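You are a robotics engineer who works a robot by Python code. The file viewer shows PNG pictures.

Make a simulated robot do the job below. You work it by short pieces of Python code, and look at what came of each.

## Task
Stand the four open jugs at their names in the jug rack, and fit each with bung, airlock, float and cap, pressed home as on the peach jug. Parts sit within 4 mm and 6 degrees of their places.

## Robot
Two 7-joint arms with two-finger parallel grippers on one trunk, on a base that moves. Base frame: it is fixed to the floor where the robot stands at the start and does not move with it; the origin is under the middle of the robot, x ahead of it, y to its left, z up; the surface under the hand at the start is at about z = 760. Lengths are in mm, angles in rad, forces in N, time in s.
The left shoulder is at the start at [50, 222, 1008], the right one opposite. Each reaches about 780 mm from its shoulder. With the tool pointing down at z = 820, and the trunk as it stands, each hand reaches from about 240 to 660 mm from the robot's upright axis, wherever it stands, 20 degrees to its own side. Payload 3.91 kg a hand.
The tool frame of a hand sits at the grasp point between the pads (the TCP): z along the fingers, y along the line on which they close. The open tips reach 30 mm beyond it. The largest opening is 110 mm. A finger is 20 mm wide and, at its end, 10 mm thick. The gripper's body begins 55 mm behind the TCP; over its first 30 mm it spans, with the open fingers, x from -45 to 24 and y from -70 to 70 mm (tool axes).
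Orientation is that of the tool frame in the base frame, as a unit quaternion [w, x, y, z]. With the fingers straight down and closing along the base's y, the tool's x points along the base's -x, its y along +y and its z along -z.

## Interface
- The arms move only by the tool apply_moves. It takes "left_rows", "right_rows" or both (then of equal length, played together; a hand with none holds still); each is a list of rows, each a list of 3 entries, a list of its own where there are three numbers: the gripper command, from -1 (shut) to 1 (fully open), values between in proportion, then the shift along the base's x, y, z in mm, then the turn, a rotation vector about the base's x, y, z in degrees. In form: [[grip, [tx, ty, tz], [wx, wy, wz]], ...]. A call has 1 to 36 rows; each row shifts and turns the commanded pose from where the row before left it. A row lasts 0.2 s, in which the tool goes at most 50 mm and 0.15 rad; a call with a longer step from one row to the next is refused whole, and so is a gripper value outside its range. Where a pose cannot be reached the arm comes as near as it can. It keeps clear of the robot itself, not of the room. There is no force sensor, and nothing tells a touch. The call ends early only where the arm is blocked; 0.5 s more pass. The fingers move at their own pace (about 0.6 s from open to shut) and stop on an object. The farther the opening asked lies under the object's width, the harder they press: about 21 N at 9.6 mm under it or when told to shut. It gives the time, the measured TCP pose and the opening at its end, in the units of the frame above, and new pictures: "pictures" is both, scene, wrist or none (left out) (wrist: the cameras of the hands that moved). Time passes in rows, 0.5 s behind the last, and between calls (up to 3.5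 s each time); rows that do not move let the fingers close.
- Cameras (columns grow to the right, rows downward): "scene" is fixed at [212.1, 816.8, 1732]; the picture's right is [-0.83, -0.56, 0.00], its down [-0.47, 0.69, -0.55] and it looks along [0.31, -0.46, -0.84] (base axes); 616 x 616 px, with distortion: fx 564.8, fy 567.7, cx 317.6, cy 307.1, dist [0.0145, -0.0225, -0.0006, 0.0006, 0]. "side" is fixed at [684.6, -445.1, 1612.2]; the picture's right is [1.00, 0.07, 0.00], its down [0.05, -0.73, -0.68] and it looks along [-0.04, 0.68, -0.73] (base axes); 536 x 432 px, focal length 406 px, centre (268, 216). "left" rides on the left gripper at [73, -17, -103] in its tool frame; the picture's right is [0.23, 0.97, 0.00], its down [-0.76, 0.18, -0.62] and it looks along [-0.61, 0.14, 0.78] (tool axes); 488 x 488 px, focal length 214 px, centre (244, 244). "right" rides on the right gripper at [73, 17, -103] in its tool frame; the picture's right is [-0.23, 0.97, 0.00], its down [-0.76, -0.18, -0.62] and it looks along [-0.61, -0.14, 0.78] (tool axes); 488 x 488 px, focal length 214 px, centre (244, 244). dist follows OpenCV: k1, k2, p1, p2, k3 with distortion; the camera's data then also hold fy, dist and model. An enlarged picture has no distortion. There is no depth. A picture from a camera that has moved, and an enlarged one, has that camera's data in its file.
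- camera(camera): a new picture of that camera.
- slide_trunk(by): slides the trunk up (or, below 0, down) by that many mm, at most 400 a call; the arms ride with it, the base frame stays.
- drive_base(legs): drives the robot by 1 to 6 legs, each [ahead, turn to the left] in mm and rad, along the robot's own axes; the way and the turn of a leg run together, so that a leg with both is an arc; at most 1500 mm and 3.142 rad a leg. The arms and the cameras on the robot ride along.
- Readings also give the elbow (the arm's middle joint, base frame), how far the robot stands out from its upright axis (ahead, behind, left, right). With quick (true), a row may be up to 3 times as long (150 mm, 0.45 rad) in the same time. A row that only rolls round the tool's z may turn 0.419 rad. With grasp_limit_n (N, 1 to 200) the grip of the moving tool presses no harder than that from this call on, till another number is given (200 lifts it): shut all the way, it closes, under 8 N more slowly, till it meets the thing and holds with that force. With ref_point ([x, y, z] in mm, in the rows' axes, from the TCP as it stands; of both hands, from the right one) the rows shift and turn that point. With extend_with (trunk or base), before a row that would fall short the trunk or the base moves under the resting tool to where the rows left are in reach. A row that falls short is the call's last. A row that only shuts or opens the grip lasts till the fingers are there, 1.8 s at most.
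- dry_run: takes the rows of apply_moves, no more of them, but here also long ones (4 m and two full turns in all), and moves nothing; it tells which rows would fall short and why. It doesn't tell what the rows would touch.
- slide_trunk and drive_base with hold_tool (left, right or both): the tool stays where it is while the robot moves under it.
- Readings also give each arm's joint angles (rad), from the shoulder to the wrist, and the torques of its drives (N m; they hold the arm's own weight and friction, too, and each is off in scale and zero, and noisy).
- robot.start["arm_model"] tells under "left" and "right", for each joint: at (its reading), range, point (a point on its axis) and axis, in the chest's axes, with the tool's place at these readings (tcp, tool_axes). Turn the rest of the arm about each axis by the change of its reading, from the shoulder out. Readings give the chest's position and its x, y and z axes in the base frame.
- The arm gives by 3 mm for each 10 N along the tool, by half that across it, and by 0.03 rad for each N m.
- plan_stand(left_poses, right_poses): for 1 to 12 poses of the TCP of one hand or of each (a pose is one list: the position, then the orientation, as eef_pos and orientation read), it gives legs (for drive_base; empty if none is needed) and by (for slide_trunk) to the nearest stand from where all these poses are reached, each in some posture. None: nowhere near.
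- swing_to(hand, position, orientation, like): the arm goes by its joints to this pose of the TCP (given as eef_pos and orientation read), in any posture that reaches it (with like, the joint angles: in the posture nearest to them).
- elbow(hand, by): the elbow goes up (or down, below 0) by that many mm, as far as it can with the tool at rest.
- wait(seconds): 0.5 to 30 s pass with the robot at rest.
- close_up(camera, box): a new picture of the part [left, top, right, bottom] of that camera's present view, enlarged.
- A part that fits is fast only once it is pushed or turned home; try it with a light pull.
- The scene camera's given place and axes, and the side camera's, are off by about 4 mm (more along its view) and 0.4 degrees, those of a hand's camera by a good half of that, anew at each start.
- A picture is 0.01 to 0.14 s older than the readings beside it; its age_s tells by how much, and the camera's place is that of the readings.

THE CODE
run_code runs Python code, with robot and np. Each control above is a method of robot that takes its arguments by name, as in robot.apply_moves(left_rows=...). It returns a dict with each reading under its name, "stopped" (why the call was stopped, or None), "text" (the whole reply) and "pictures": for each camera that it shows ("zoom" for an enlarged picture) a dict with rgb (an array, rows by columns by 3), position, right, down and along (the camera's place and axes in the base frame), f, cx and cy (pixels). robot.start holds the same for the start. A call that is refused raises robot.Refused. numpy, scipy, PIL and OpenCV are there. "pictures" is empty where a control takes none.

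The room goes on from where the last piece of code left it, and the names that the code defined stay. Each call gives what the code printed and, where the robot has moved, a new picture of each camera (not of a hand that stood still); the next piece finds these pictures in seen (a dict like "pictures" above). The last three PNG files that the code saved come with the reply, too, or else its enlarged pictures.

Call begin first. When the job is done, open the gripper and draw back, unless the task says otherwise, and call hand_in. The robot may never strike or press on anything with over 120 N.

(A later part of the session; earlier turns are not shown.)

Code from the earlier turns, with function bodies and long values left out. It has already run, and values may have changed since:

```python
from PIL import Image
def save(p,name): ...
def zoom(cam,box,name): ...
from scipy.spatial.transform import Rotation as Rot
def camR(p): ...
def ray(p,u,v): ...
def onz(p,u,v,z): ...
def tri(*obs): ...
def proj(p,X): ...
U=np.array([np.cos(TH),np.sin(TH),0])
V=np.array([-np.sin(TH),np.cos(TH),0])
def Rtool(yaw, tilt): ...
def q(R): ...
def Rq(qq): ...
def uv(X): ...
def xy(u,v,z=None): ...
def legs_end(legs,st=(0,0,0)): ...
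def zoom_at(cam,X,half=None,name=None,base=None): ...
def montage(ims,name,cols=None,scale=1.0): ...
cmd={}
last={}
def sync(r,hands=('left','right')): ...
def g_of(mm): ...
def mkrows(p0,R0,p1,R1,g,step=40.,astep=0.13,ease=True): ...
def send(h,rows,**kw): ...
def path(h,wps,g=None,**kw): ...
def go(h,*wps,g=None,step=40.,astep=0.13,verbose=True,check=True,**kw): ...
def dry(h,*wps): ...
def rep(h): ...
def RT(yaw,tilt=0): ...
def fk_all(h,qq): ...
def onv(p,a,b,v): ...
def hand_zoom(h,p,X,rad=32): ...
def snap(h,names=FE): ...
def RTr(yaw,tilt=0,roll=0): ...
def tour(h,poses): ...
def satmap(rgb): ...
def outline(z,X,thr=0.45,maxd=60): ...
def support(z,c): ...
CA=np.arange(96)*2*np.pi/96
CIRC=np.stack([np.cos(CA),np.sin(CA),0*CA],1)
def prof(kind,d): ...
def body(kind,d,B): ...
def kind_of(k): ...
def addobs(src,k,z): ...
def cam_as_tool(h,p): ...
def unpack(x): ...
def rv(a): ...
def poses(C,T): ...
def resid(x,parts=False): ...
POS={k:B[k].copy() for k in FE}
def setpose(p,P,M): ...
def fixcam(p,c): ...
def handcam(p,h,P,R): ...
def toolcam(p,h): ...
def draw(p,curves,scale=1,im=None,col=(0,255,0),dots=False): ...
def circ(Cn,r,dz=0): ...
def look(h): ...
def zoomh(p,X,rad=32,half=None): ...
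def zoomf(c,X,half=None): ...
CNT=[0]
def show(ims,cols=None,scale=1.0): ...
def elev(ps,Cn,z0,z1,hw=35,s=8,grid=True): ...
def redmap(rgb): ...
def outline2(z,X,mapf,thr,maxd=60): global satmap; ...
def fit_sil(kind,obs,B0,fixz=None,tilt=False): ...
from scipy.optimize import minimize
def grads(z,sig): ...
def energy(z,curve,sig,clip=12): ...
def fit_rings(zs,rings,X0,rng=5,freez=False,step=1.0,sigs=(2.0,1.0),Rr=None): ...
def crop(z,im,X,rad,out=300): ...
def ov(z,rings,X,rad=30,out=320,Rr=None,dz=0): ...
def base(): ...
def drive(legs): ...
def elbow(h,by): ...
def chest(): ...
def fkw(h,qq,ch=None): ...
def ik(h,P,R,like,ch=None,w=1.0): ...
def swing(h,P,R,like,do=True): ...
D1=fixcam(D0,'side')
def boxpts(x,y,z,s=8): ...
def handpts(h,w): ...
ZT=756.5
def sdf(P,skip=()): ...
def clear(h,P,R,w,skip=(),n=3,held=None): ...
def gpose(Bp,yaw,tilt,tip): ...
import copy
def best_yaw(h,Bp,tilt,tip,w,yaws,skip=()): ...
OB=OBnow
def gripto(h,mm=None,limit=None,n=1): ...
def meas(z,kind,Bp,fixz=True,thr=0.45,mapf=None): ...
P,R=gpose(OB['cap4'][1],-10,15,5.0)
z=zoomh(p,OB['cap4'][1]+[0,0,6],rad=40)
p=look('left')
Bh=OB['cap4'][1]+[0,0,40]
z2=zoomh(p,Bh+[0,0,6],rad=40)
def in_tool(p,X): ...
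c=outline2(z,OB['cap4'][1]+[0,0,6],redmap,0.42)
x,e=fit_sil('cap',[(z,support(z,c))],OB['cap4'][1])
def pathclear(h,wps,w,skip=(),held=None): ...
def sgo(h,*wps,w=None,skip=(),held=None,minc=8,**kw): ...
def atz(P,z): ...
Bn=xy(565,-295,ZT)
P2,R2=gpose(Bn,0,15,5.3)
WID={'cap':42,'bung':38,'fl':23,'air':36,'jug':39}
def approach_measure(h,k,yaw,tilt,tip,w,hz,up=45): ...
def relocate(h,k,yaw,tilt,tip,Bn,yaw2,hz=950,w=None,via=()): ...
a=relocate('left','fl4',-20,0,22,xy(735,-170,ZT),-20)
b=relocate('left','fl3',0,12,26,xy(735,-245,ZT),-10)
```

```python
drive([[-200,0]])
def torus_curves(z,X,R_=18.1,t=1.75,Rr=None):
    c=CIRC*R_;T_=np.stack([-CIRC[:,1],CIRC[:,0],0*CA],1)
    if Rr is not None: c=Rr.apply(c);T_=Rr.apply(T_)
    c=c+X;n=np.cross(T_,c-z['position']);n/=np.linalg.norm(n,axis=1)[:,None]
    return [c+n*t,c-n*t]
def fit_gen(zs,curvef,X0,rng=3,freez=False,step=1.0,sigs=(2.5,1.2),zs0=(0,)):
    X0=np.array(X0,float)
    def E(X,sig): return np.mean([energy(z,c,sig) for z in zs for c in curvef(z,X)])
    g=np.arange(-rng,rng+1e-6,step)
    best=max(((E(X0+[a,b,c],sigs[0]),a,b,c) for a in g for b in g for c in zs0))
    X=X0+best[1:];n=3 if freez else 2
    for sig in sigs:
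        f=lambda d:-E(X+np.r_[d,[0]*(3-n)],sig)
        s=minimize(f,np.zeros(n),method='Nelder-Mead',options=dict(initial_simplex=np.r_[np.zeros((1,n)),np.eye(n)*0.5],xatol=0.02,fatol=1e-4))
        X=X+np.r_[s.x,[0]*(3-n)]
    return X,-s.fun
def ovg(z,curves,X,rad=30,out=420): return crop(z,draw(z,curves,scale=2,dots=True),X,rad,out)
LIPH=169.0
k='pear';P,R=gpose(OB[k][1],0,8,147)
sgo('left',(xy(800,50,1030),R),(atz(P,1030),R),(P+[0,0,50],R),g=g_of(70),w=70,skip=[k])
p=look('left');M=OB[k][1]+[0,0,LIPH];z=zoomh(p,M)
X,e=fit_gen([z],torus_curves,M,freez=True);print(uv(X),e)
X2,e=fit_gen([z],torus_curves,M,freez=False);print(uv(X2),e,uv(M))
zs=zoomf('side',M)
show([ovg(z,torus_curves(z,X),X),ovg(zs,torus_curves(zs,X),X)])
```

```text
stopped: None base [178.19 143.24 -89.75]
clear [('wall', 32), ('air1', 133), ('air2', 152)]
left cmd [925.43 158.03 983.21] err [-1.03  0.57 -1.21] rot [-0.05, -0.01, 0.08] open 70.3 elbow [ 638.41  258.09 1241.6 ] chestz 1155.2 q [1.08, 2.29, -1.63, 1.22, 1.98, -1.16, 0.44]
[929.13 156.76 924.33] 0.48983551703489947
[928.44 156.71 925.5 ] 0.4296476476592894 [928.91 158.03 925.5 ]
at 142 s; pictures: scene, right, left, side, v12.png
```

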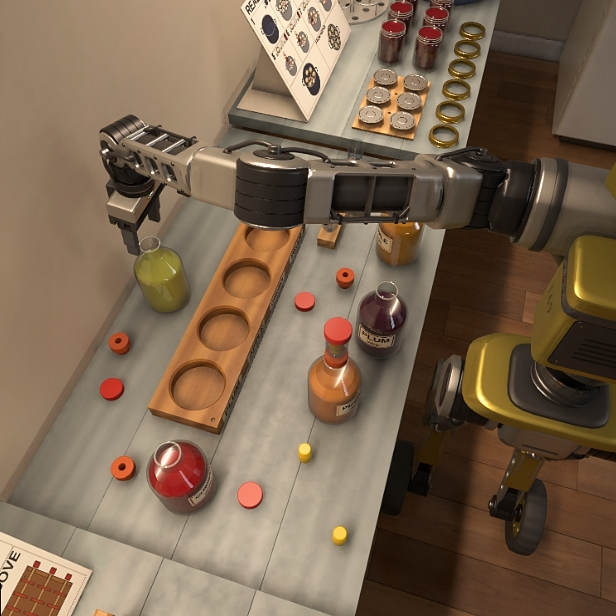

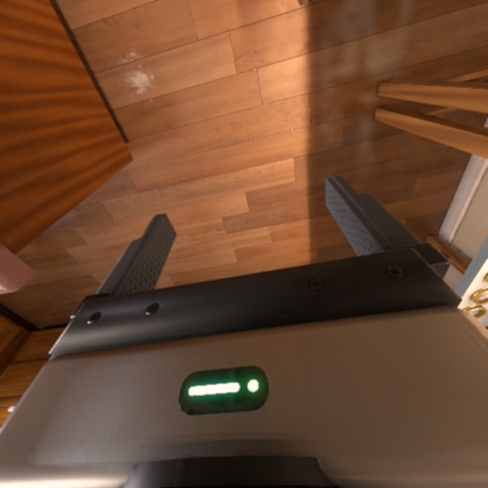

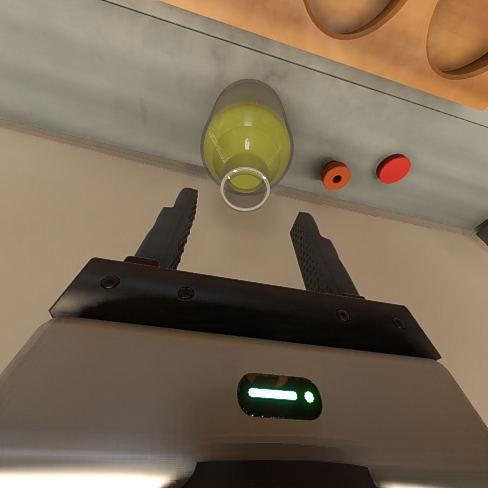

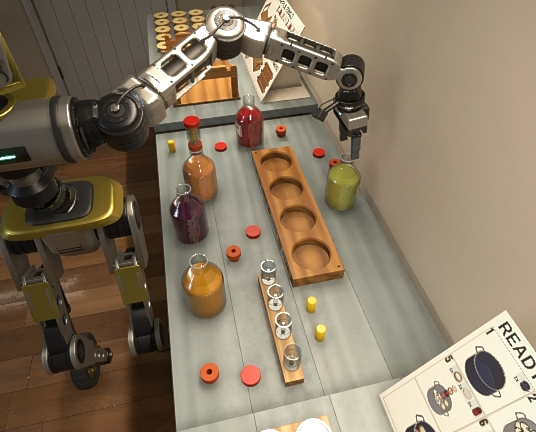

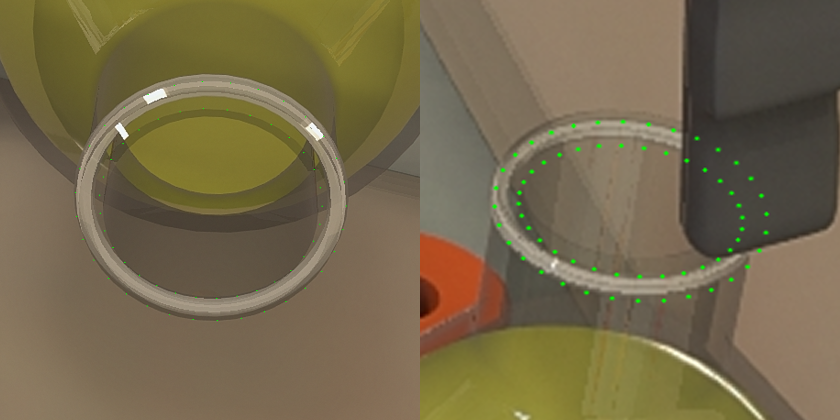

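```python
OB[k][1]=np.r_[(X[:2]+X2[:2])/2,ZT];off=p['tcp']-cmd['left'][0];print(uv(off))
def jpose(Bp,yaw,tilt,tip=147):
    R=RT(yaw,tilt);P=np.array(Bp,float)+[0,0,tip]-R.apply([0,0,30])-R.apply([0,0,-11])*[1,1,0];return P,R
P,R=jpose(OB[k][1],0,8);P=P-off*0.7
go('left',(P,R),step=15)
t0=np.array(last['left_joint torques'])
print(gripto('left'))
def mouth_in_tool(h,Mw):
    p=look(h);z=zoomh(p,Mw);X,e=fit_gen([z],torus_curves,Mw,freez=True,rng=2,zs0=(-2,0,2));return in_tool(p,X),X,e,z
m0,X,e,z0=mouth_in_tool('left',OB[k][1]+[0,0,LIPH]);print(m0,uv(X),e)
go('left',(P+[0,0,15],R),step=5)
m1,X,e,z1=mouth_in_tool('left',OB[k][1]+[0,0,LIPH+13]);print(m1,uv(X),e,np.array(last['left_joint torques'])-t0)
show([z0,z1,zoomf('side',OB[k][1]+[0,0,60])])
```

```text
[-0.97  0.58 -0.55]
left cmd [926.82 156.32 933.59] err [ 0.69 -0.88  0.41] rot [-0.06, 0.1, 0.08] open 70.3 elbow [ 647.15  253.83 1219.  ] chestz 1155.2 q [1.16, 2.23, -1.77, 1.2, 1.96, -1.06, 0.46]
38.1
[ 1.07 -0.08  5.74] [926.85 155.96 928.  ] 0.49726230301655305
left cmd [926.82 156.32 948.59] err [-0.88 -1.55 -0.99] rot [-0.08, 0.21, 0.09] open 38.1 elbow [ 643.79  252.78 1223.9 ] chestz 1157.2 q [1.13, 2.25, -1.72, 1.21, 1.96, -1.1, 0.46]
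[-1.62  0.68  8.86] [929.33 155.82 939.69] 0.4873301657906569 [-0.82  4.43  2.66 -0.68 -0.26  0.24  0.05]
at 145 s; pictures: scene, left, side, v13.png
```

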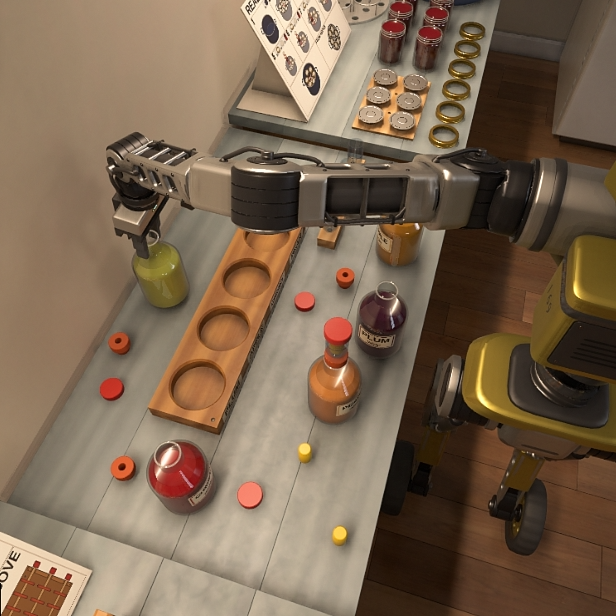

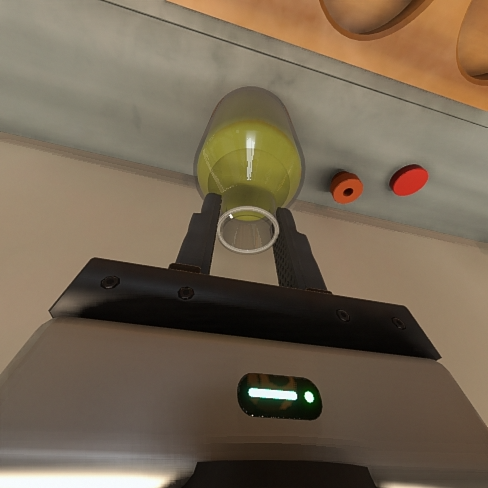

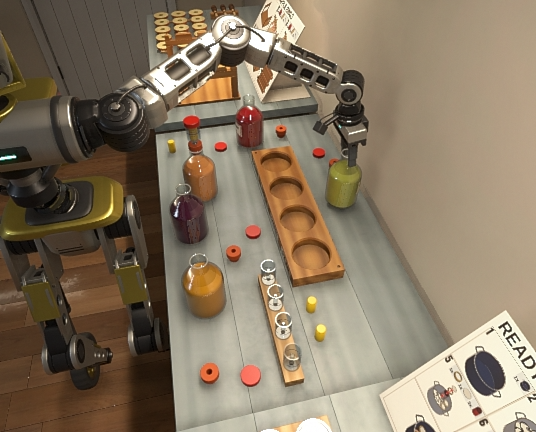

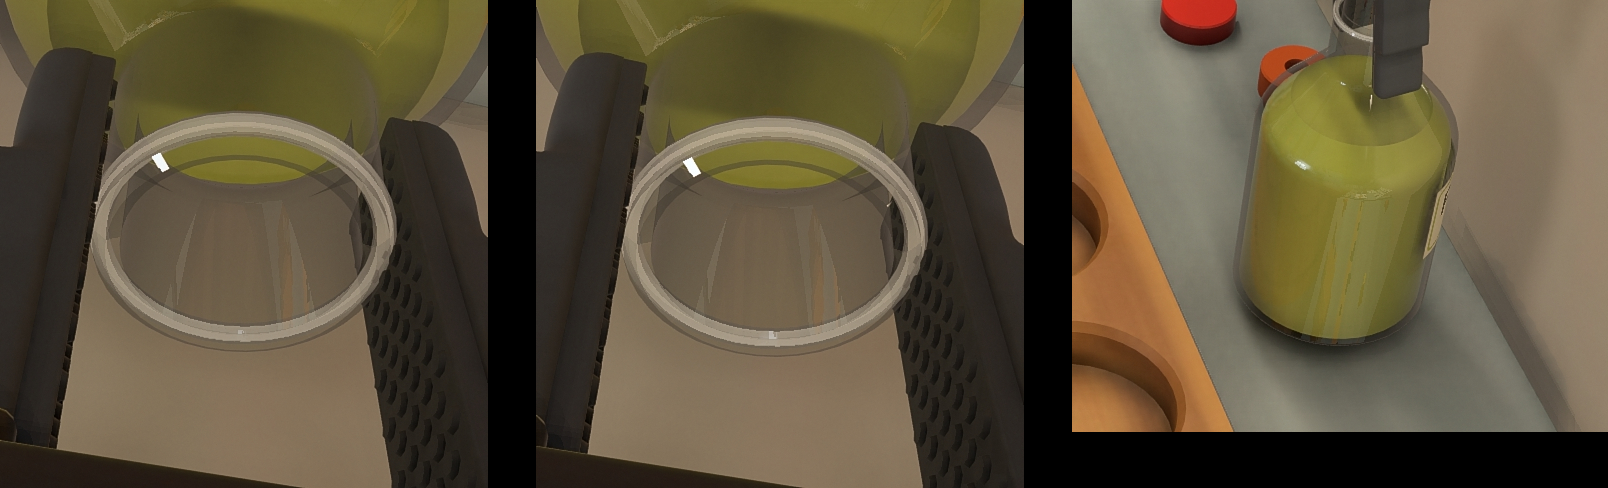

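```python
JP=np.concatenate([CIRC[::4]*47+[0,0,z_] for z_ in (0,30,60,90,115)])
def held_jug(h,Bw): return cmd[h][1].inv().apply(JP+Bw-cmd[h][0])
hj=held_jug('left',OB['pear'][1]+[0,0,14])
Hh=np.r_[POS['pearhole'][:2],767.]-0.7*V
P2,R2=jpose(Hh,-55,8)
sgo('left',(P+[0,0,60],R),(atz(P2,P[2]+60),R2),(P2+[0,0,36],R2),skip=['pear'],held=hj,step=22,astep=0.08,minc=5)
p=look('left')
zs=zoomf('side',Hh+[0,0,60]);zc=zoomf('scene',Hh+[0,0,60]);zh=zoomh(p,Hh+[0,0,40],rad=70)
Bw=p['tcp']+(Hh-P2);print('jug base est',uv(Bw))
show([draw(z,[circ(Bw,46),circ(Hh,52,25.8),circ(Bw,18,LIPH)],scale=1.5,dots=True) for z in (zs,zc,zh)])
```

```text
clear [('rack', 9), ('wall', 31), ('holder', 68)]
left cmd [775.72 -33.33 979.71] err [-0.24  0.35 -2.01] rot [-0.09, -0.09, 0.23] open 38.1 elbow [ 644.4  237.1 1260.3] chestz 1154.3 q [0.98, 2.26, -1.33, 1.89, 1.82, -1.1, 0.26]
jug base est [776.58 -35.08 801.83]
at 150 s; pictures: scene, left, side
```

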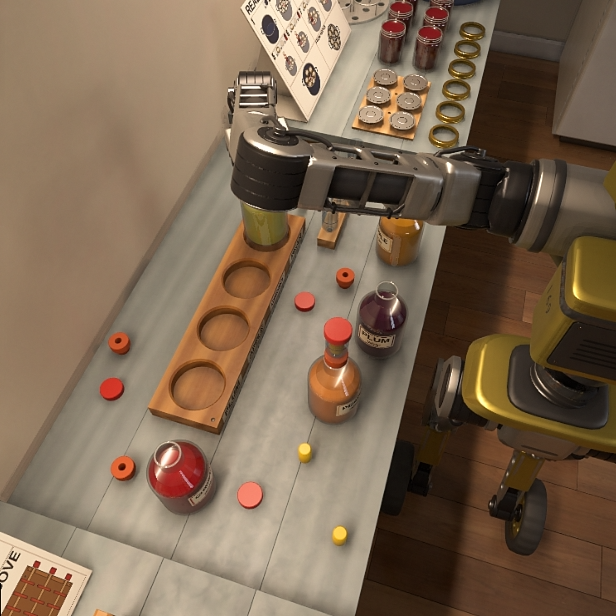

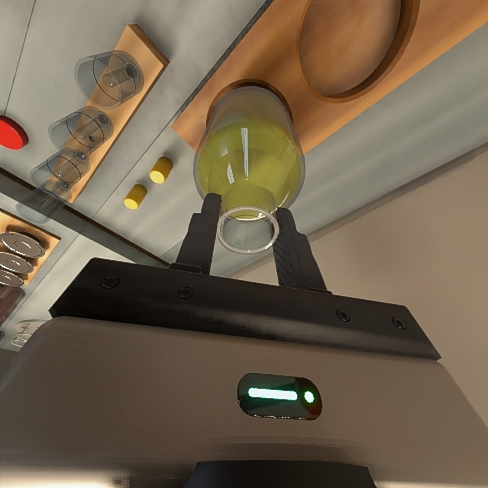

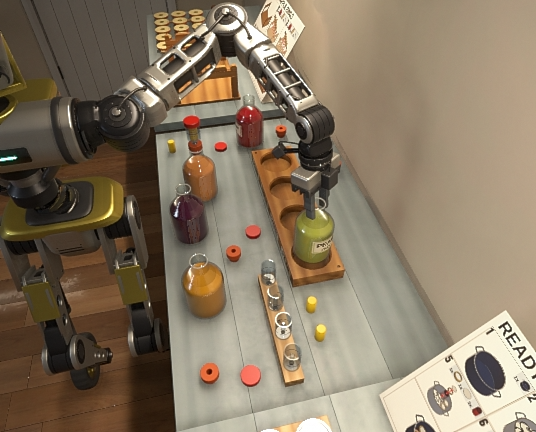

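```python
def show(ims,cols=None,scale=1.0):
    CNT[0]+=1;n=f'v{CNT[0]}.png';montage(ims,n,cols=cols,scale=scale)
    im=Image.open(n)
    if max(im.size)>1980:
        k_=1980/max(im.size);im.resize((int(im.size[0]*k_),int(im.size[1]*k_)),Image.LANCZOS).save(n)
show([draw(z,[circ(Bw,46),circ(Hh,52,25.8),circ(Bw,18,LIPH)],scale=1.2,dots=True) for z in (zs,zc,zh)])
```

```text
at 150 s; pictures: v15.png
```

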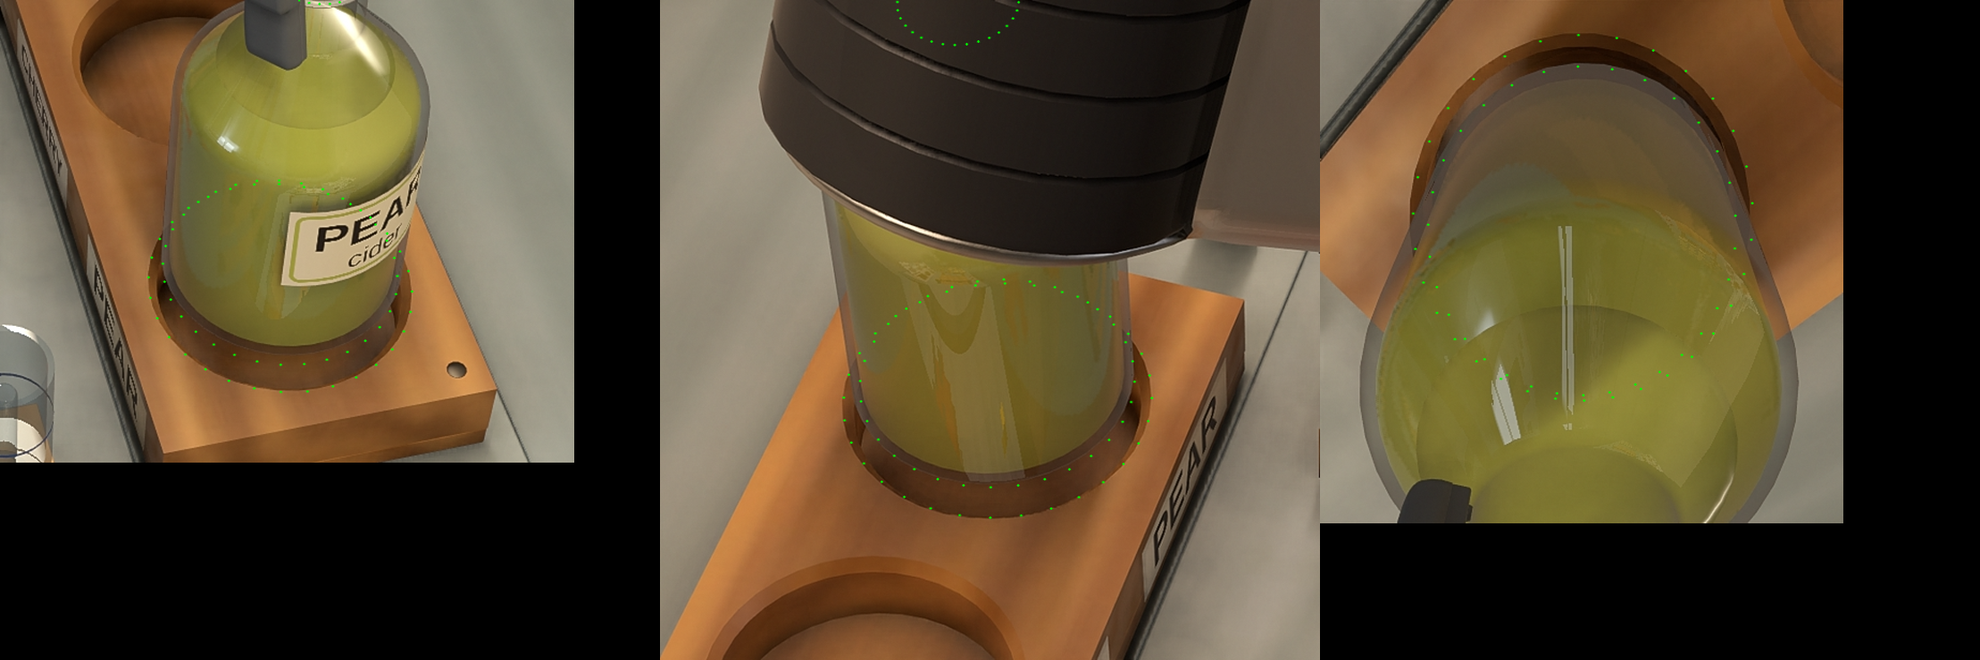

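```python
t1=np.array(last['left_joint torques'])
go('left',(P2+[0,0,6],R2),step=10);go('left',(P2+[0,0,-0.5],R2),step=3)
print(np.array(last['left_joint torques'])-t1)
gripto('left',66)
go('left',(P2+[0,0,45],R2),step=20)
OB['pear'][1]=Hh.copy()
p=look('left');M=Hh+[0,0,LIPH];z=zoomh(p,M);zs=zoomf('side',M)
for R_,t_ in [(18.1,1.75),(18,1.5),(18,1.6),(18,2),(17.7,1.8),(18.4,1.6)]:
    X,e=fit_gen([z],lambda z,X:torus_curves(z,X,R_,t_),M,freez=True,rng=2,zs0=(-3,-1.5,0,1.5,3));print(R_,t_,uv(X),round(e,3))
show([z,zs,zoomf('side',Hh+[0,0,50])])
```

```text
left cmd [775.72 -33.33 949.71] err [-0.49 -1.14 -2.21] rot [-0.09, -0.09, 0.23] open 38.1 elbow [ 650.94  230.8  1252.1 ] chestz 1154.3 q [0.97, 2.22, -1.42, 1.89, 1.78, -1.01, 0.28]
left cmd [775.72 -33.33 943.21] err [0.2  0.74 0.39] rot [0.06, -0.02, 0.23] open 38.1 elbow [ 648.53  228.4  1252.3 ] chestz 1154.4 q [0.97, 2.21, -1.43, 1.89, 1.77, -1.0, 0.28]
[-0.7  -1.62 -0.15  0.3   0.   -0.03 -0.02]
left cmd [775.72 -33.33 988.71] err [ 0.37 -1.41 -2.81] rot [0.06, -0.02, 0.23] open 66.1 elbow [ 642.97  237.54 1257.3 ] chestz 1155.9 q [0.96, 2.26, -1.3, 1.89, 1.83, -1.12, 0.26]
18.1 1.75 [778.67 -35.07 934.34] 0.53
18 1.5 [775.12 -32.34 940.13] 0.487
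18 1.6 [777.83 -34.47 935.84] 0.541
18 2 [778.91 -35.49 933.6 ] 0.441
17.7 1.8 [779.03 -35.45 934.39] 0.504
18.4 1.6 [777.3  -33.87 936.19] 0.474
at 155 s; pictures: scene, left, side, v16.png
```

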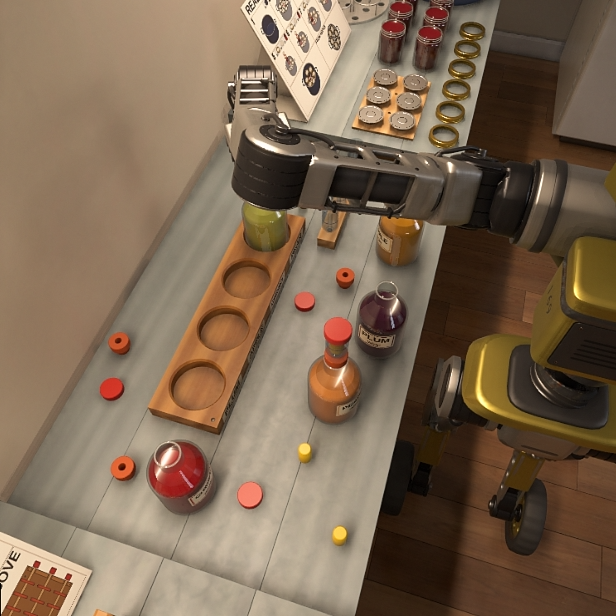

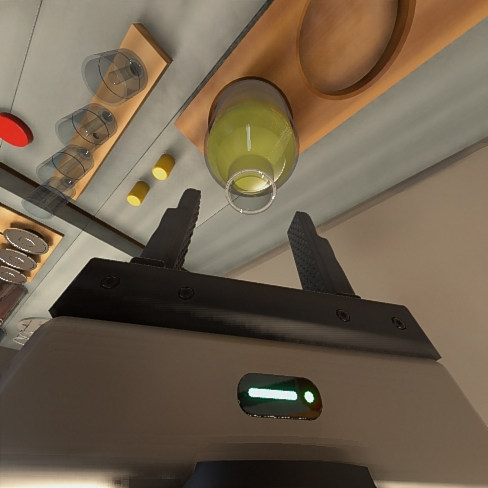

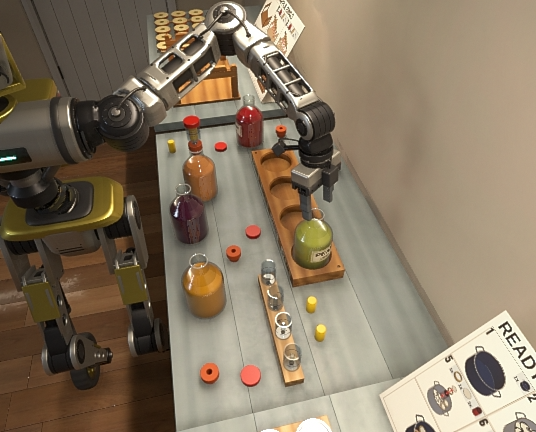

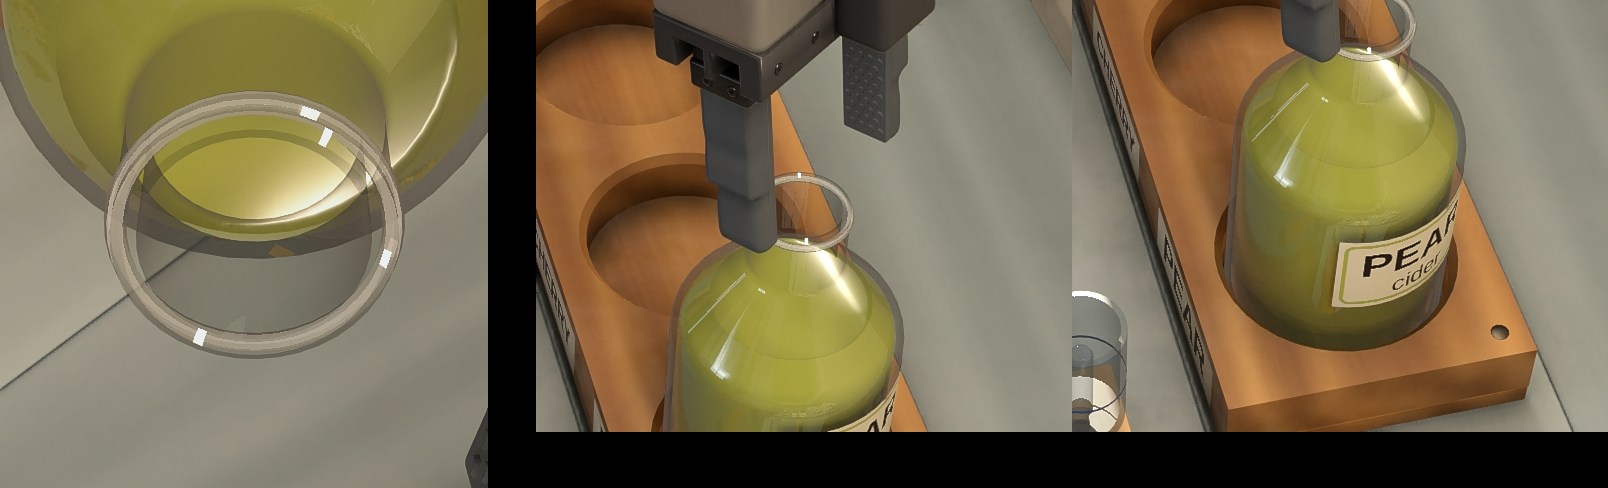

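```python
def torus_curves(z,X,R_=18.0,t=1.6,Rr=None):
    c=CIRC*R_;T_=np.stack([-CIRC[:,1],CIRC[:,0],0*CA],1)
    if Rr is not None: c=Rr.apply(c);T_=Rr.apply(T_)
    c=c+X;n=np.cross(T_,c-z['position']);n/=np.linalg.norm(n,axis=1)[:,None]
    return [c+n*t,c-n*t]
OB['pear'][1]=xy(777.8,-34.5,766.8)
go('left',(atz(cmd['left'][0],1030),None),(xy(830,100,1030),RT(0,15)))
drive([[-215,0]])
for k,yw,t,tip in [('cap2',10,15,5),('cap2',0,15,5),('cap2',10,8,4),('bung2',0,20,20),('bung2',0,16,20)]:
    P,R=gpose(OB[k][1],yw,t,tip);print(k,yw,t,clear('left',P,R,WID[OB[k][0]]+18,skip=[k,'table']),dry('left',(atz(P,950),R),(P,R))[:120])
for kind,tilt,tip,w in [('cap',8,4,60),('bung',18,20,56)]:
    print(kind)
    for u in range(590,700,20):
        row=[]
        for v in [380,400,420,440,560,580]:
            a=best_yaw('left',xy(u,v,ZT),tilt,tip,w,[-90,-60,-45,-30,-15,0,30,60,90])
            row.append(f'{v}:{a[0][0]}@{a[1]}')
        print(u,'  '.join(row))
```

```text
left cmd [ 830.  100. 1030.] err [ 0.32 -0.66 -1.  ] rot [-0.02, 0.23, 0.43] open 66.1 elbow [ 580.93  289.58 1299.2 ] chestz 1155.3 q [0.95, 2.56, -1.42, 1.84, 1.81, -1.08, 0.91]
stopped: None base [175.98 356.41 -90.32]
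cap2 10 15 [('bung2', 21), ('wall', 25), ('rack', 50)] every row is in reach
cap2 0 15 [('bung2', 21), ('wall', 37), ('rack', 50)] every row is in reach
cap2 10 8 [('wall', 11), ('bung2', 21), ('rack', 64)] every row is in reach
bung2 0 20 [('wall', 24), ('cap2', 25), ('rack', 53)] every row is in reach
bung2 0 16 [('wall', 15), ('cap2', 26), ('rack', 62)] every row is in reach
cap
590 380:-5@-90  400:4@-30  420:9@0  440:16@30  560:21@-45  580:27@-90
610 380:-3@-30  400:14@-30  420:8@0  440:9@90  560:21@-45  580:14@60
630 380:11@-45  400:25@-45  420:13@-45  440:9@60  560:12@-45  580:8@-60
650 380:22@-45  400:16@90  420:7@60  440:3@60  560:1@-15  580:6@-60
670 380:20@-15  400:4@-30  420:3@30  440:1@60  560:-8@-30  580:1@-45
690 380:10@0  400:-4@-15  420:-4@90  440:-6@60  560:-17@-45  580:-5@-60
bung
590 380:0@-60  400:4@-30  420:8@0  440:15@-90  560:26@-60  580:27@-90
610 380:0@-60  400:14@-30  420:16@0  440:8@-60  560:26@-60  580:22@-90
630 380:14@-90  400:24@-30  420:15@0  440:11@90  560:25@-60  580:11@-90
650 380:25@-45  400:14@-15  420:18@90  440:6@90  560:18@-60  580:7@-60
670 380:16@-30  400:8@0  420:2@60  440:8@60  560:12@-45  580:7@-60
690 380:6@-15  400:-1@0  420:-3@90  440:5@90  560:0@-30  580:7@-60
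at 159 s; pictures: scene, right, left, side
```

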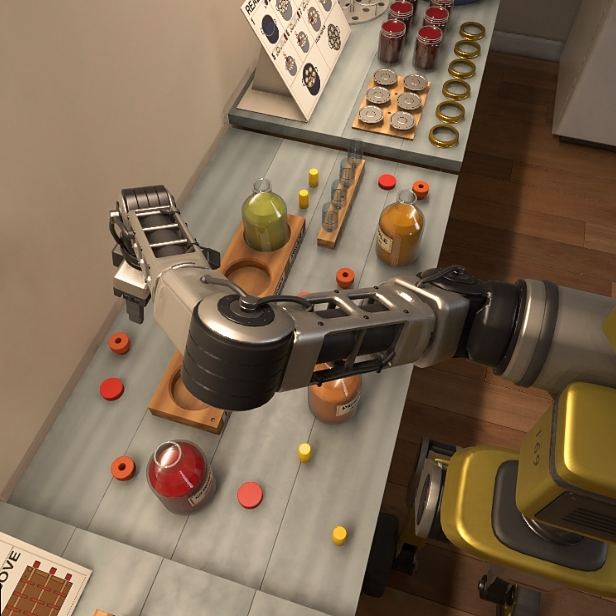

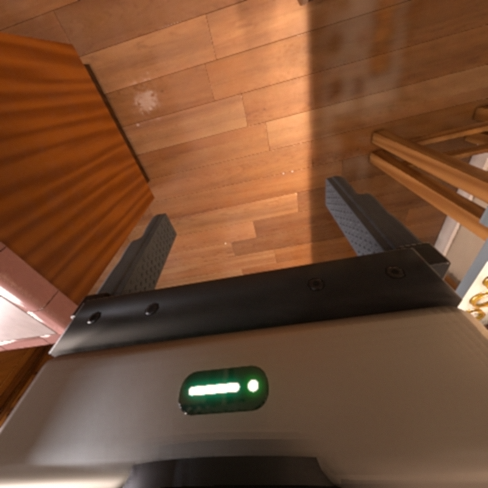

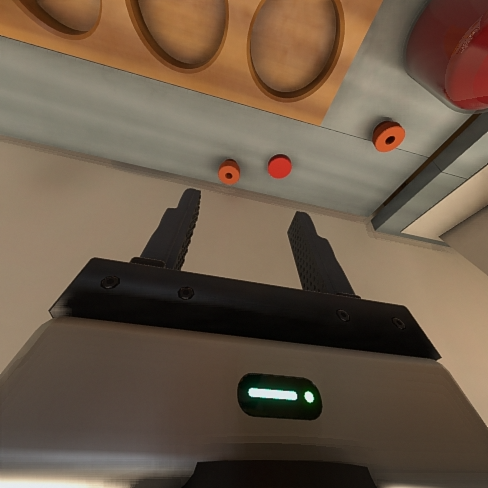

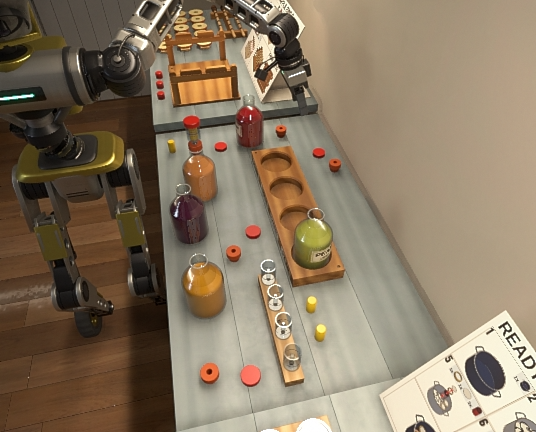

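```python
P,R=gpose(OB['cap2'][1],0,13,4.8);Bn=xy(638,395,ZT);P2,R2=gpose(Bn,-42,13,5)
print(clear('left',P2,R2,58,skip=['table','cap2']),dry('left',(atz(P,950),R),(P,R),(atz(P,950),R),(xy(760,400,960),R2),(atz(P2,960),R2),(P2,R2)))
P,R=gpose(OB['bung2'][1],0,19,20);Bn2=xy(585,572,ZT)
for yw in [-75,-60,-45,0,30]:
    P2,R2=gpose(Bn2,yw,19,20)
    print(yw,clear('left',P2,R2,56,skip=['table','bung2']),dry('left',(atz(P,950),R),(P,R),(atz(P,1000),R),(xy(760,450,1000),R2),(atz(P2,1000),R2),(P2,R2))[:200])
```

```text
[('cherry', 26), ('peach', 28), ('fl2', 34)] left hand would fall short: row 4, 5, 6 (row 4: joint 2, 5 at its end (1 is at the shoulder); short by 46.0 mm and 0.175 rad; another posture of the arm reaches the last pose; with extend_with the robot looks for a place from which the rows are in reach)
-75 [('tabL', 23), ('cherry', 47), ('cap1', 56)] left hand would fall short: row 4, 5, 6 (row 4: joint 2, 6 at its end (1 is at the shoulder); short by 100.0 mm and 0.524 rad; another posture of the arm reaches the last pose; with extend_with the ro
-60 [('tabL', 15), ('cap1', 59), ('cherry', 63)] left hand would fall short: row 4, 5, 6 (row 4: joint 2, 6 at its end (1 is at the shoulder); short by 102.0 mm and 0.419 rad; another posture of the arm reaches the last pose; with extend_with the ro
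-45 [('tabL', 8), ('cap1', 52), ('fl1', 67)] left hand would fall short: row 4, 5, 6 (row 4: joint 2, 6 at its end (1 is at the shoulder); short by 104.0 mm and 0.332 rad; another posture of the arm reaches the last pose; with extend_with the ro
0 [('tabL', 9), ('cap1', 30), ('fl1', 52)] left hand would fall short: row 4, 5, 6 (row 4: joint 2, 5 at its end (1 is at the shoulder); short by 110.0 mm and 0.0 rad; another posture of the arm reaches the last pose; with extend_with the robo
30 [('tabL', 11), ('cap1', 27), ('cherry', 46)] left hand would fall short: row 4, 5, 6 (row 4: joint 2, 5 at its end (1 is at the shoulder); short by 95.0 mm and 0.192 rad; another posture of the arm reaches the last pose; with extend_with the rob
at 159 s; pictures: scene, side
```

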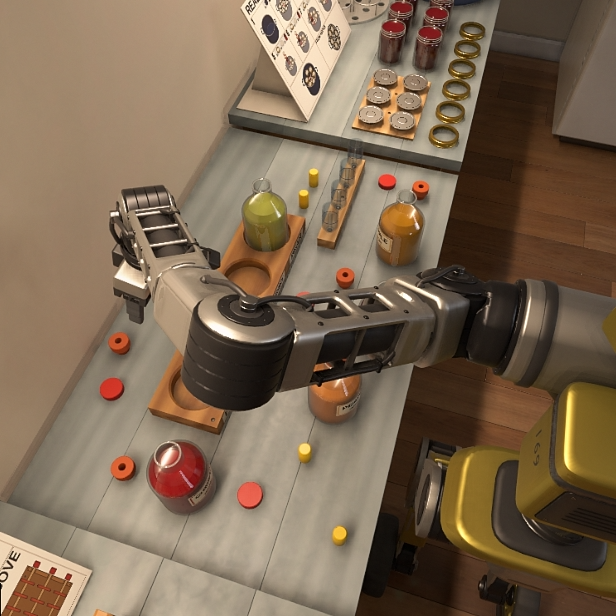

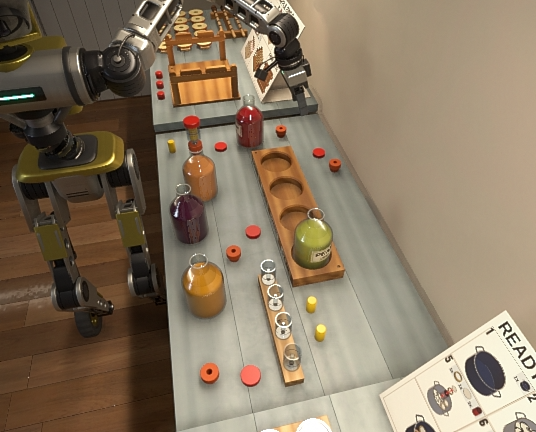

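```python
go('left',(xy(770,30,1070),RT(-38,13)))
drive([[0,np.radians(38)]])
print(uv(cmd['left'][0]))
P,R=gpose(OB['cap2'][1],0,15,5);Bn=xy(638,395,ZT);P2,R2=gpose(Bn,-42,15,5)
print(clear('left',P2,R2,58,skip=['table','cap2']),dry('left',(atz(P,980),R),(P,R),(atz(P,960),R),(xy(760,400,960),R2),(atz(P2,960),R2),(P2,R2)))
P,R=gpose(OB['bung2'][1],-10,25,20)
print(clear('left',P,R,56,skip=['table','bung2','cap2']))
for Bn2,yw in [(xy(585,560,ZT),-75),(xy(585,560,ZT),-60),(xy(545,535,ZT),0),(xy(545,535,ZT),-40),(xy(840,445,ZT),0),(xy(530,470,ZT),-60)]:
    P2,R2=gpose(Bn2,yw,25,20)
    print(uv(Bn2),yw,clear('left',P2,R2,56,skip=['table','bung2']),dry('left',(atz(P,980),R),(P,R),(atz(P,1000),R),(xy(760,450,1000),R2),(atz(P2,1000),R2),(P2,R2))[:150])
```

```text
left cmd [ 770.   30. 1070.] err [-0.69 -0.08 -1.6 ] rot [0.11, -0.33, 0.05] open 66.1 elbow [ 682.48  340.47 1245.6 ] chestz 1155.3 q [0.54, 1.92, -0.53, 1.63, 1.7, -1.43, 0.81]
stopped: None base [178.45 361.72 -52.39]
[ 845.7   462.58 1068.4 ]
[('cherry', 26), ('peach', 28), ('fl2', 32)] left hand would fall short: row 5 (row 5: joint 4 at its end (1 is at the shoulder); short by 4.0 mm and 0.0 rad; another posture of the arm reaches the last pose; with extend_with the robot looks for a place from which the rows are in reach)
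[('wall', 24), ('rack', 40), ('table', 77)]
[585.  560.  756.5] -75 [('tabL', 30), ('cap1', 44), ('cherry', 47)] every row is in reach
[585.  560.  756.5] -60 [('tabL', 23), ('cap1', 52), ('cherry', 64)] every row is in reach
[545.  535.  756.5] 0 [('fl1', 46), ('tabL', 46), ('cap1', 48)] left hand would fall short: row 5, 6 (row 5: joint 4 at its end (1 is at the shoulder); short by 157.0 mm and 0.0 rad; the last pose is in reach with 
[545.  535.  756.5] -40 [('fl1', 23), ('tabL', 33), ('cap1', 56)] left hand would fall short: row 5, 6 (row 5: joint 4, 6 at its end (1 is at the shoulder); short by 110.0 mm and 0.0 rad; another posture of the arm r
[840.  445.  756.5] 0 [('cherry', -16), ('rack', -8), ('bung1', 7)] every row is in reach
[530.  470.  756.5] -60 [('fl1', 36), ('cap1', 38), ('tabL', 45)] left hand would fall short: row 5, 6 (row 5: joint 4, 6 at its end (1 is at the shoulder); short by 102.0 mm and 0.0 rad; another posture of the arm r
at 164 s; pictures: scene, right, left, side
```

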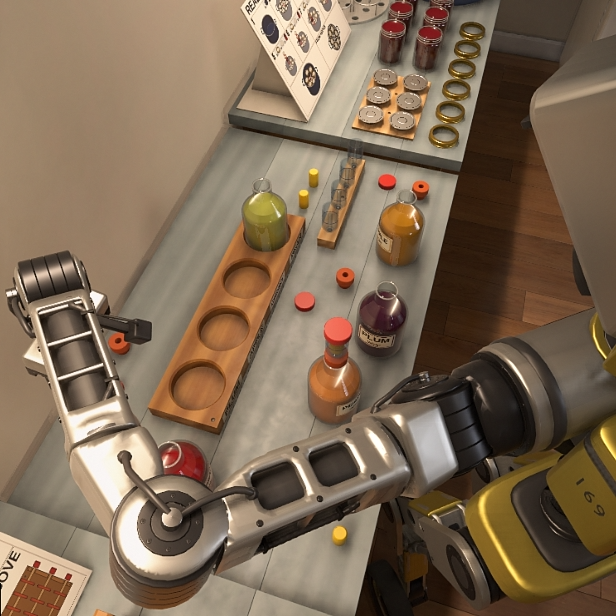

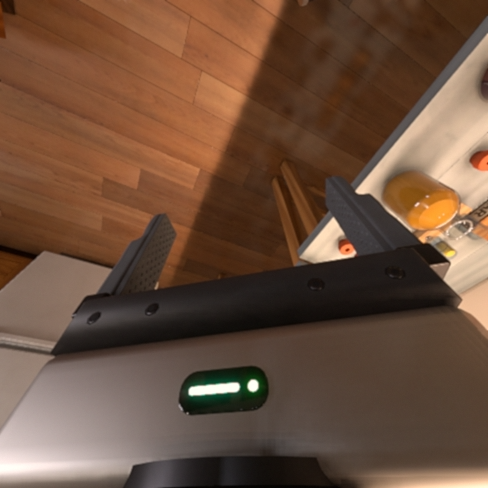

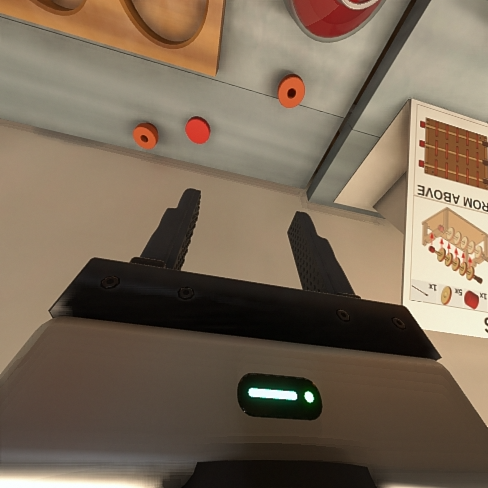

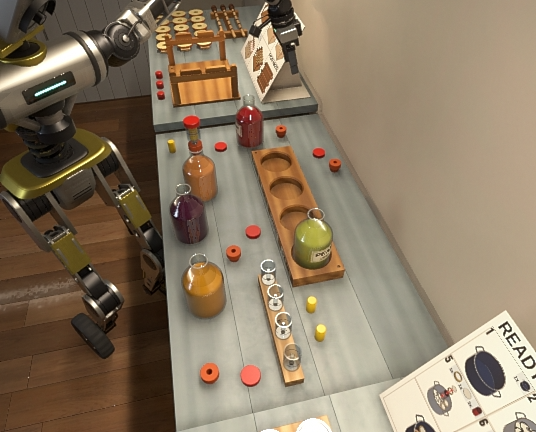

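```python
a=relocate('left','cap2',0,15,5,xy(638,395,ZT),-42,hz=905,w=60,via=[(xy(780,350,905),RT(-42,15))])
sgo('left',(atz(cmd['left'][0],905),cmd['left'][1]),(xy(790,330,920),RT(-30,20)))
show(list(a),scale=0.7)
```

```text
clear [('bung2', 35), ('wall', 37), ('rack', 85)]
cap2 free [938.36 381.89 757.07] 0.39 fixed z [938.72 381.95 756.5 ] 0.6 map [938.83 384.91 756.5 ] tcp-cmd [-0.54  0.11  1.34]
clear [('bung2', 18), ('wall', 37), ('rack', 49)]
opening 41.0
clear [('cherry', 26), ('peach', 28), ('wall', 37)]
clear [('cherry', 26), ('peach', 28), ('fl2', 32)]
left cmd [633.57 399.25 789.84] err [-0.06  1.06  1.56] rot [0.03, 0.18, 0.21] open 41.0 elbow [ 619.09  630.95 1181.4 ] chestz 1156.1 q [0.16, 1.71, -1.08, 2.28, 0.63, -0.71, 1.3]
placed [638.22 395.33 756.5 ] 0.53
clear [('cherry', 38), ('peach', 41), ('cap2', 49)]
left cmd [790. 330. 920.] err [ 0.34 -0.11 -0.1 ] rot [0.12, 0.28, -0.14] open 59.9 elbow [ 632.1   623.92 1163.9 ] chestz 1156.0 q [0.09, 1.62, -0.31, 1.92, 1.28, -1.1, 0.82]
at 180 s; pictures: scene, left, side, v17.png
```

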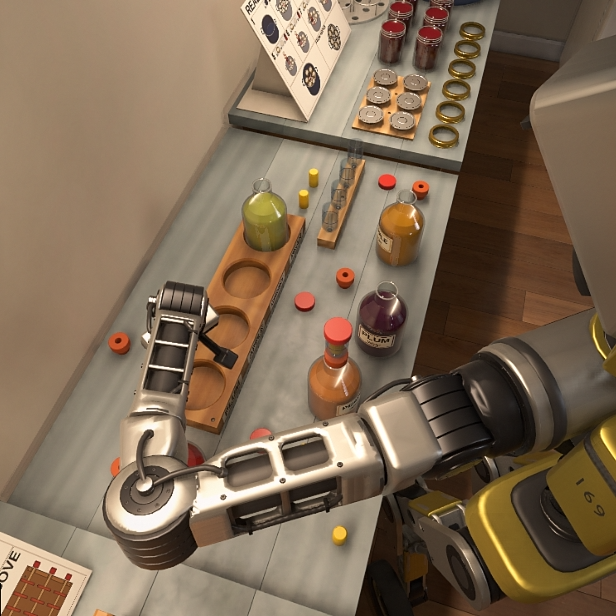

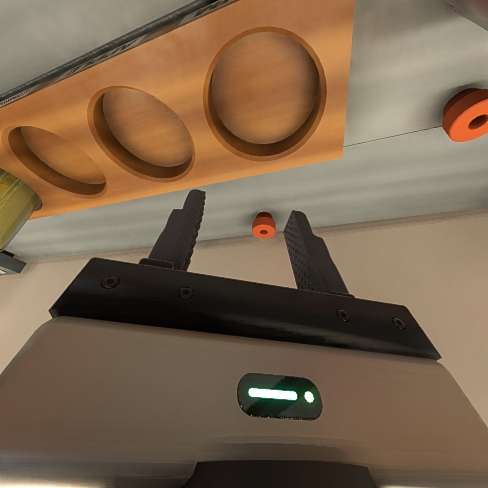

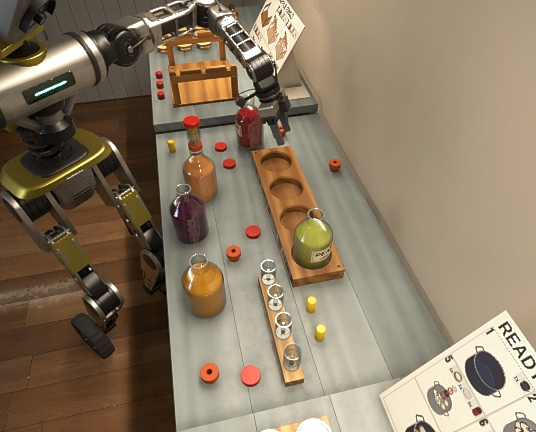

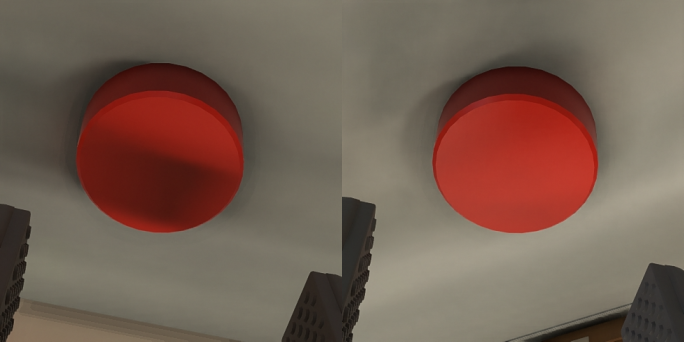

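```python
h='left';k='bung2'
off,dz,z=approach_measure(h,k,-10,25,20,58,920);rep(h)
P,R=gpose(OB[k][1],-10,25,20);P=P-off*0.7
sgo(h,(P,R),step=15,w=58,skip=[k],minc=5)
print(gripto(h))
go(h,(P+[0,0,25],R),step=15,verbose=False)
Bn2=xy(585,560,ZT);P2,R2=gpose(Bn2,-70,25,20.3);P2=P2-off*0.7
sgo(h,(atz(P,900),R),(xy(830,370,1005),RT(-40,25)),(atz(P2,1005),R2),skip=[k])
show([z],scale=0.7)
```

```text
clear [('wall', 24), ('rack', 85), ('cherry', 91)]
bung2 free [963.03 296.35 757.55] 0.33 fixed z [963.91 296.31 756.5 ] 1.0 map [962.61 298.78 756.5 ] tcp-cmd [-1.2   0.44 -0.19]
left cmd [952.21 300.61 848.69] err [-1.13  0.13 -0.69] rot [0.21, 0.03, -0.13] open 58.1 elbow [ 644.83  498.64 1020.5 ] chestz 1156.0 q [0.67, 0.93, -0.44, 1.06, 0.74, -1.24, 0.6]
clear [('wall', 22), ('rack', 40), ('table', 77)]
left cmd [953.9  297.86 803.82] err [0.68 1.39 0.28] rot [0.21, 0.03, -0.13] open 58.1 elbow [ 641.19  480.71 1010.8 ] chestz 1156.0 q [0.67, 0.86, -0.46, 0.92, 0.71, -1.12, 0.56]
36.8
clear [('wall', 22), ('cherry', 46), ('rack', 80)]
left cmd [ 582.23  569.62 1005.  ] err [-0.84 -1.04  0.  ] rot [0.17, -0.14, -0.24] open 36.8 elbow [ 330.89  707.27 1002.9 ] chestz 1155.8 q [-0.97, 0.32, 1.76, 2.39, 1.75, -1.92, -0.69]
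at 191 s; pictures: scene, left, side, v18.png
```

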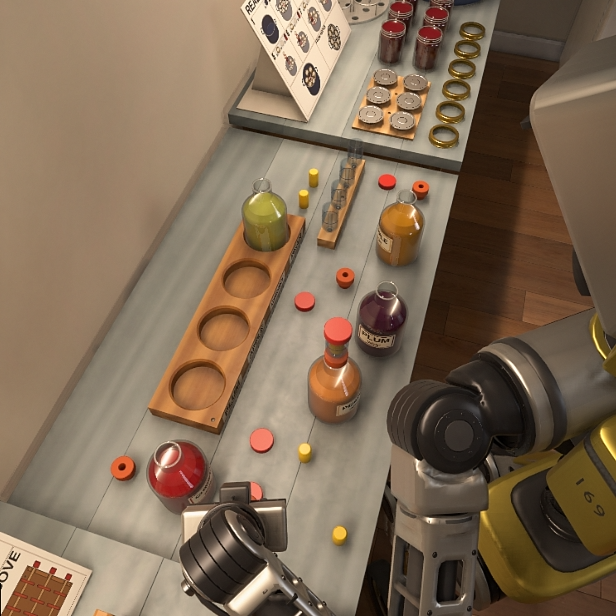

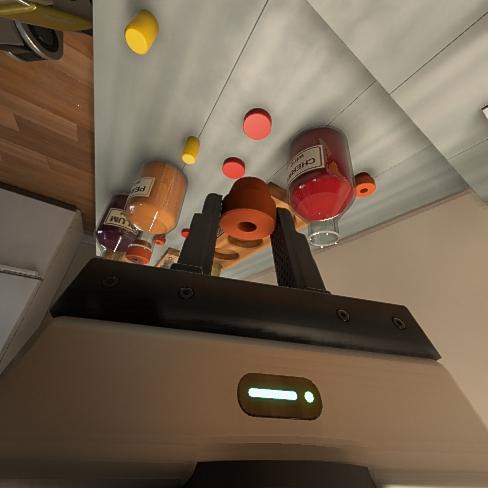

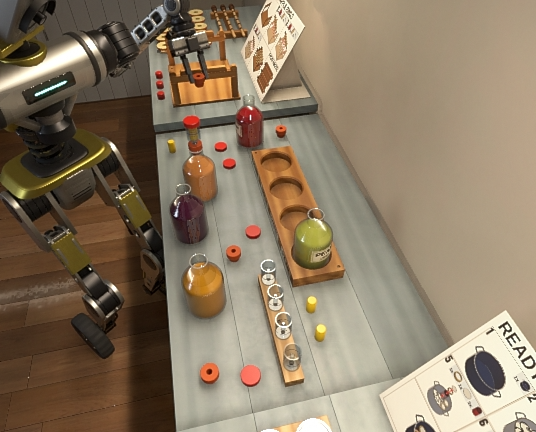

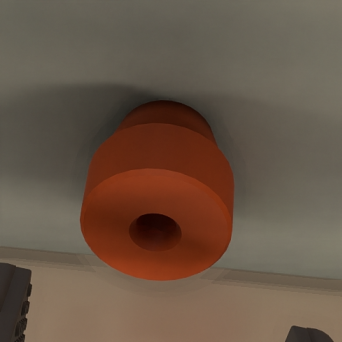

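```python
print('frame',uv(onz(D1,172,105,808)),uv(onz(D1,238,100,808)))
keep=copy.deepcopy(cmd['left'])
r=robot.drive_base(legs=[[0,float(-np.radians(base()[2]))]],hold_tool='left');sync(r)
print(r['stopped'],base(),uv(cmd['left'][0]),uv(r['left_elbow']),r['left_joint angles'])
Bn2=xy(545,535,ZT);P2,R2=gpose(Bn2,0,25,20.3)
print(dry('left',(atz(P2,960),R2),(P2,R2)))
```

```text
frame [483.52 721.1  808.  ] [723.64 699.86 808.  ]
None [176.63 359.87   0.26] [ 580.69  568.69 1004.  ] [ 347.86  841.31 1224.7 ] [-0.96, 2.018, 0.932, 2.072, 1.944, -0.986, -0.449]
left hand would fall short: row 2 (row 2: joint 1, 2 at its end (1 is at the shoulder); short by 55.0 mm and 0.0 rad; another posture of the arm reaches the last pose; with extend_with the robot looks for a place from which the rows are in reach)
at 199 s; pictures: scene, right, side
```

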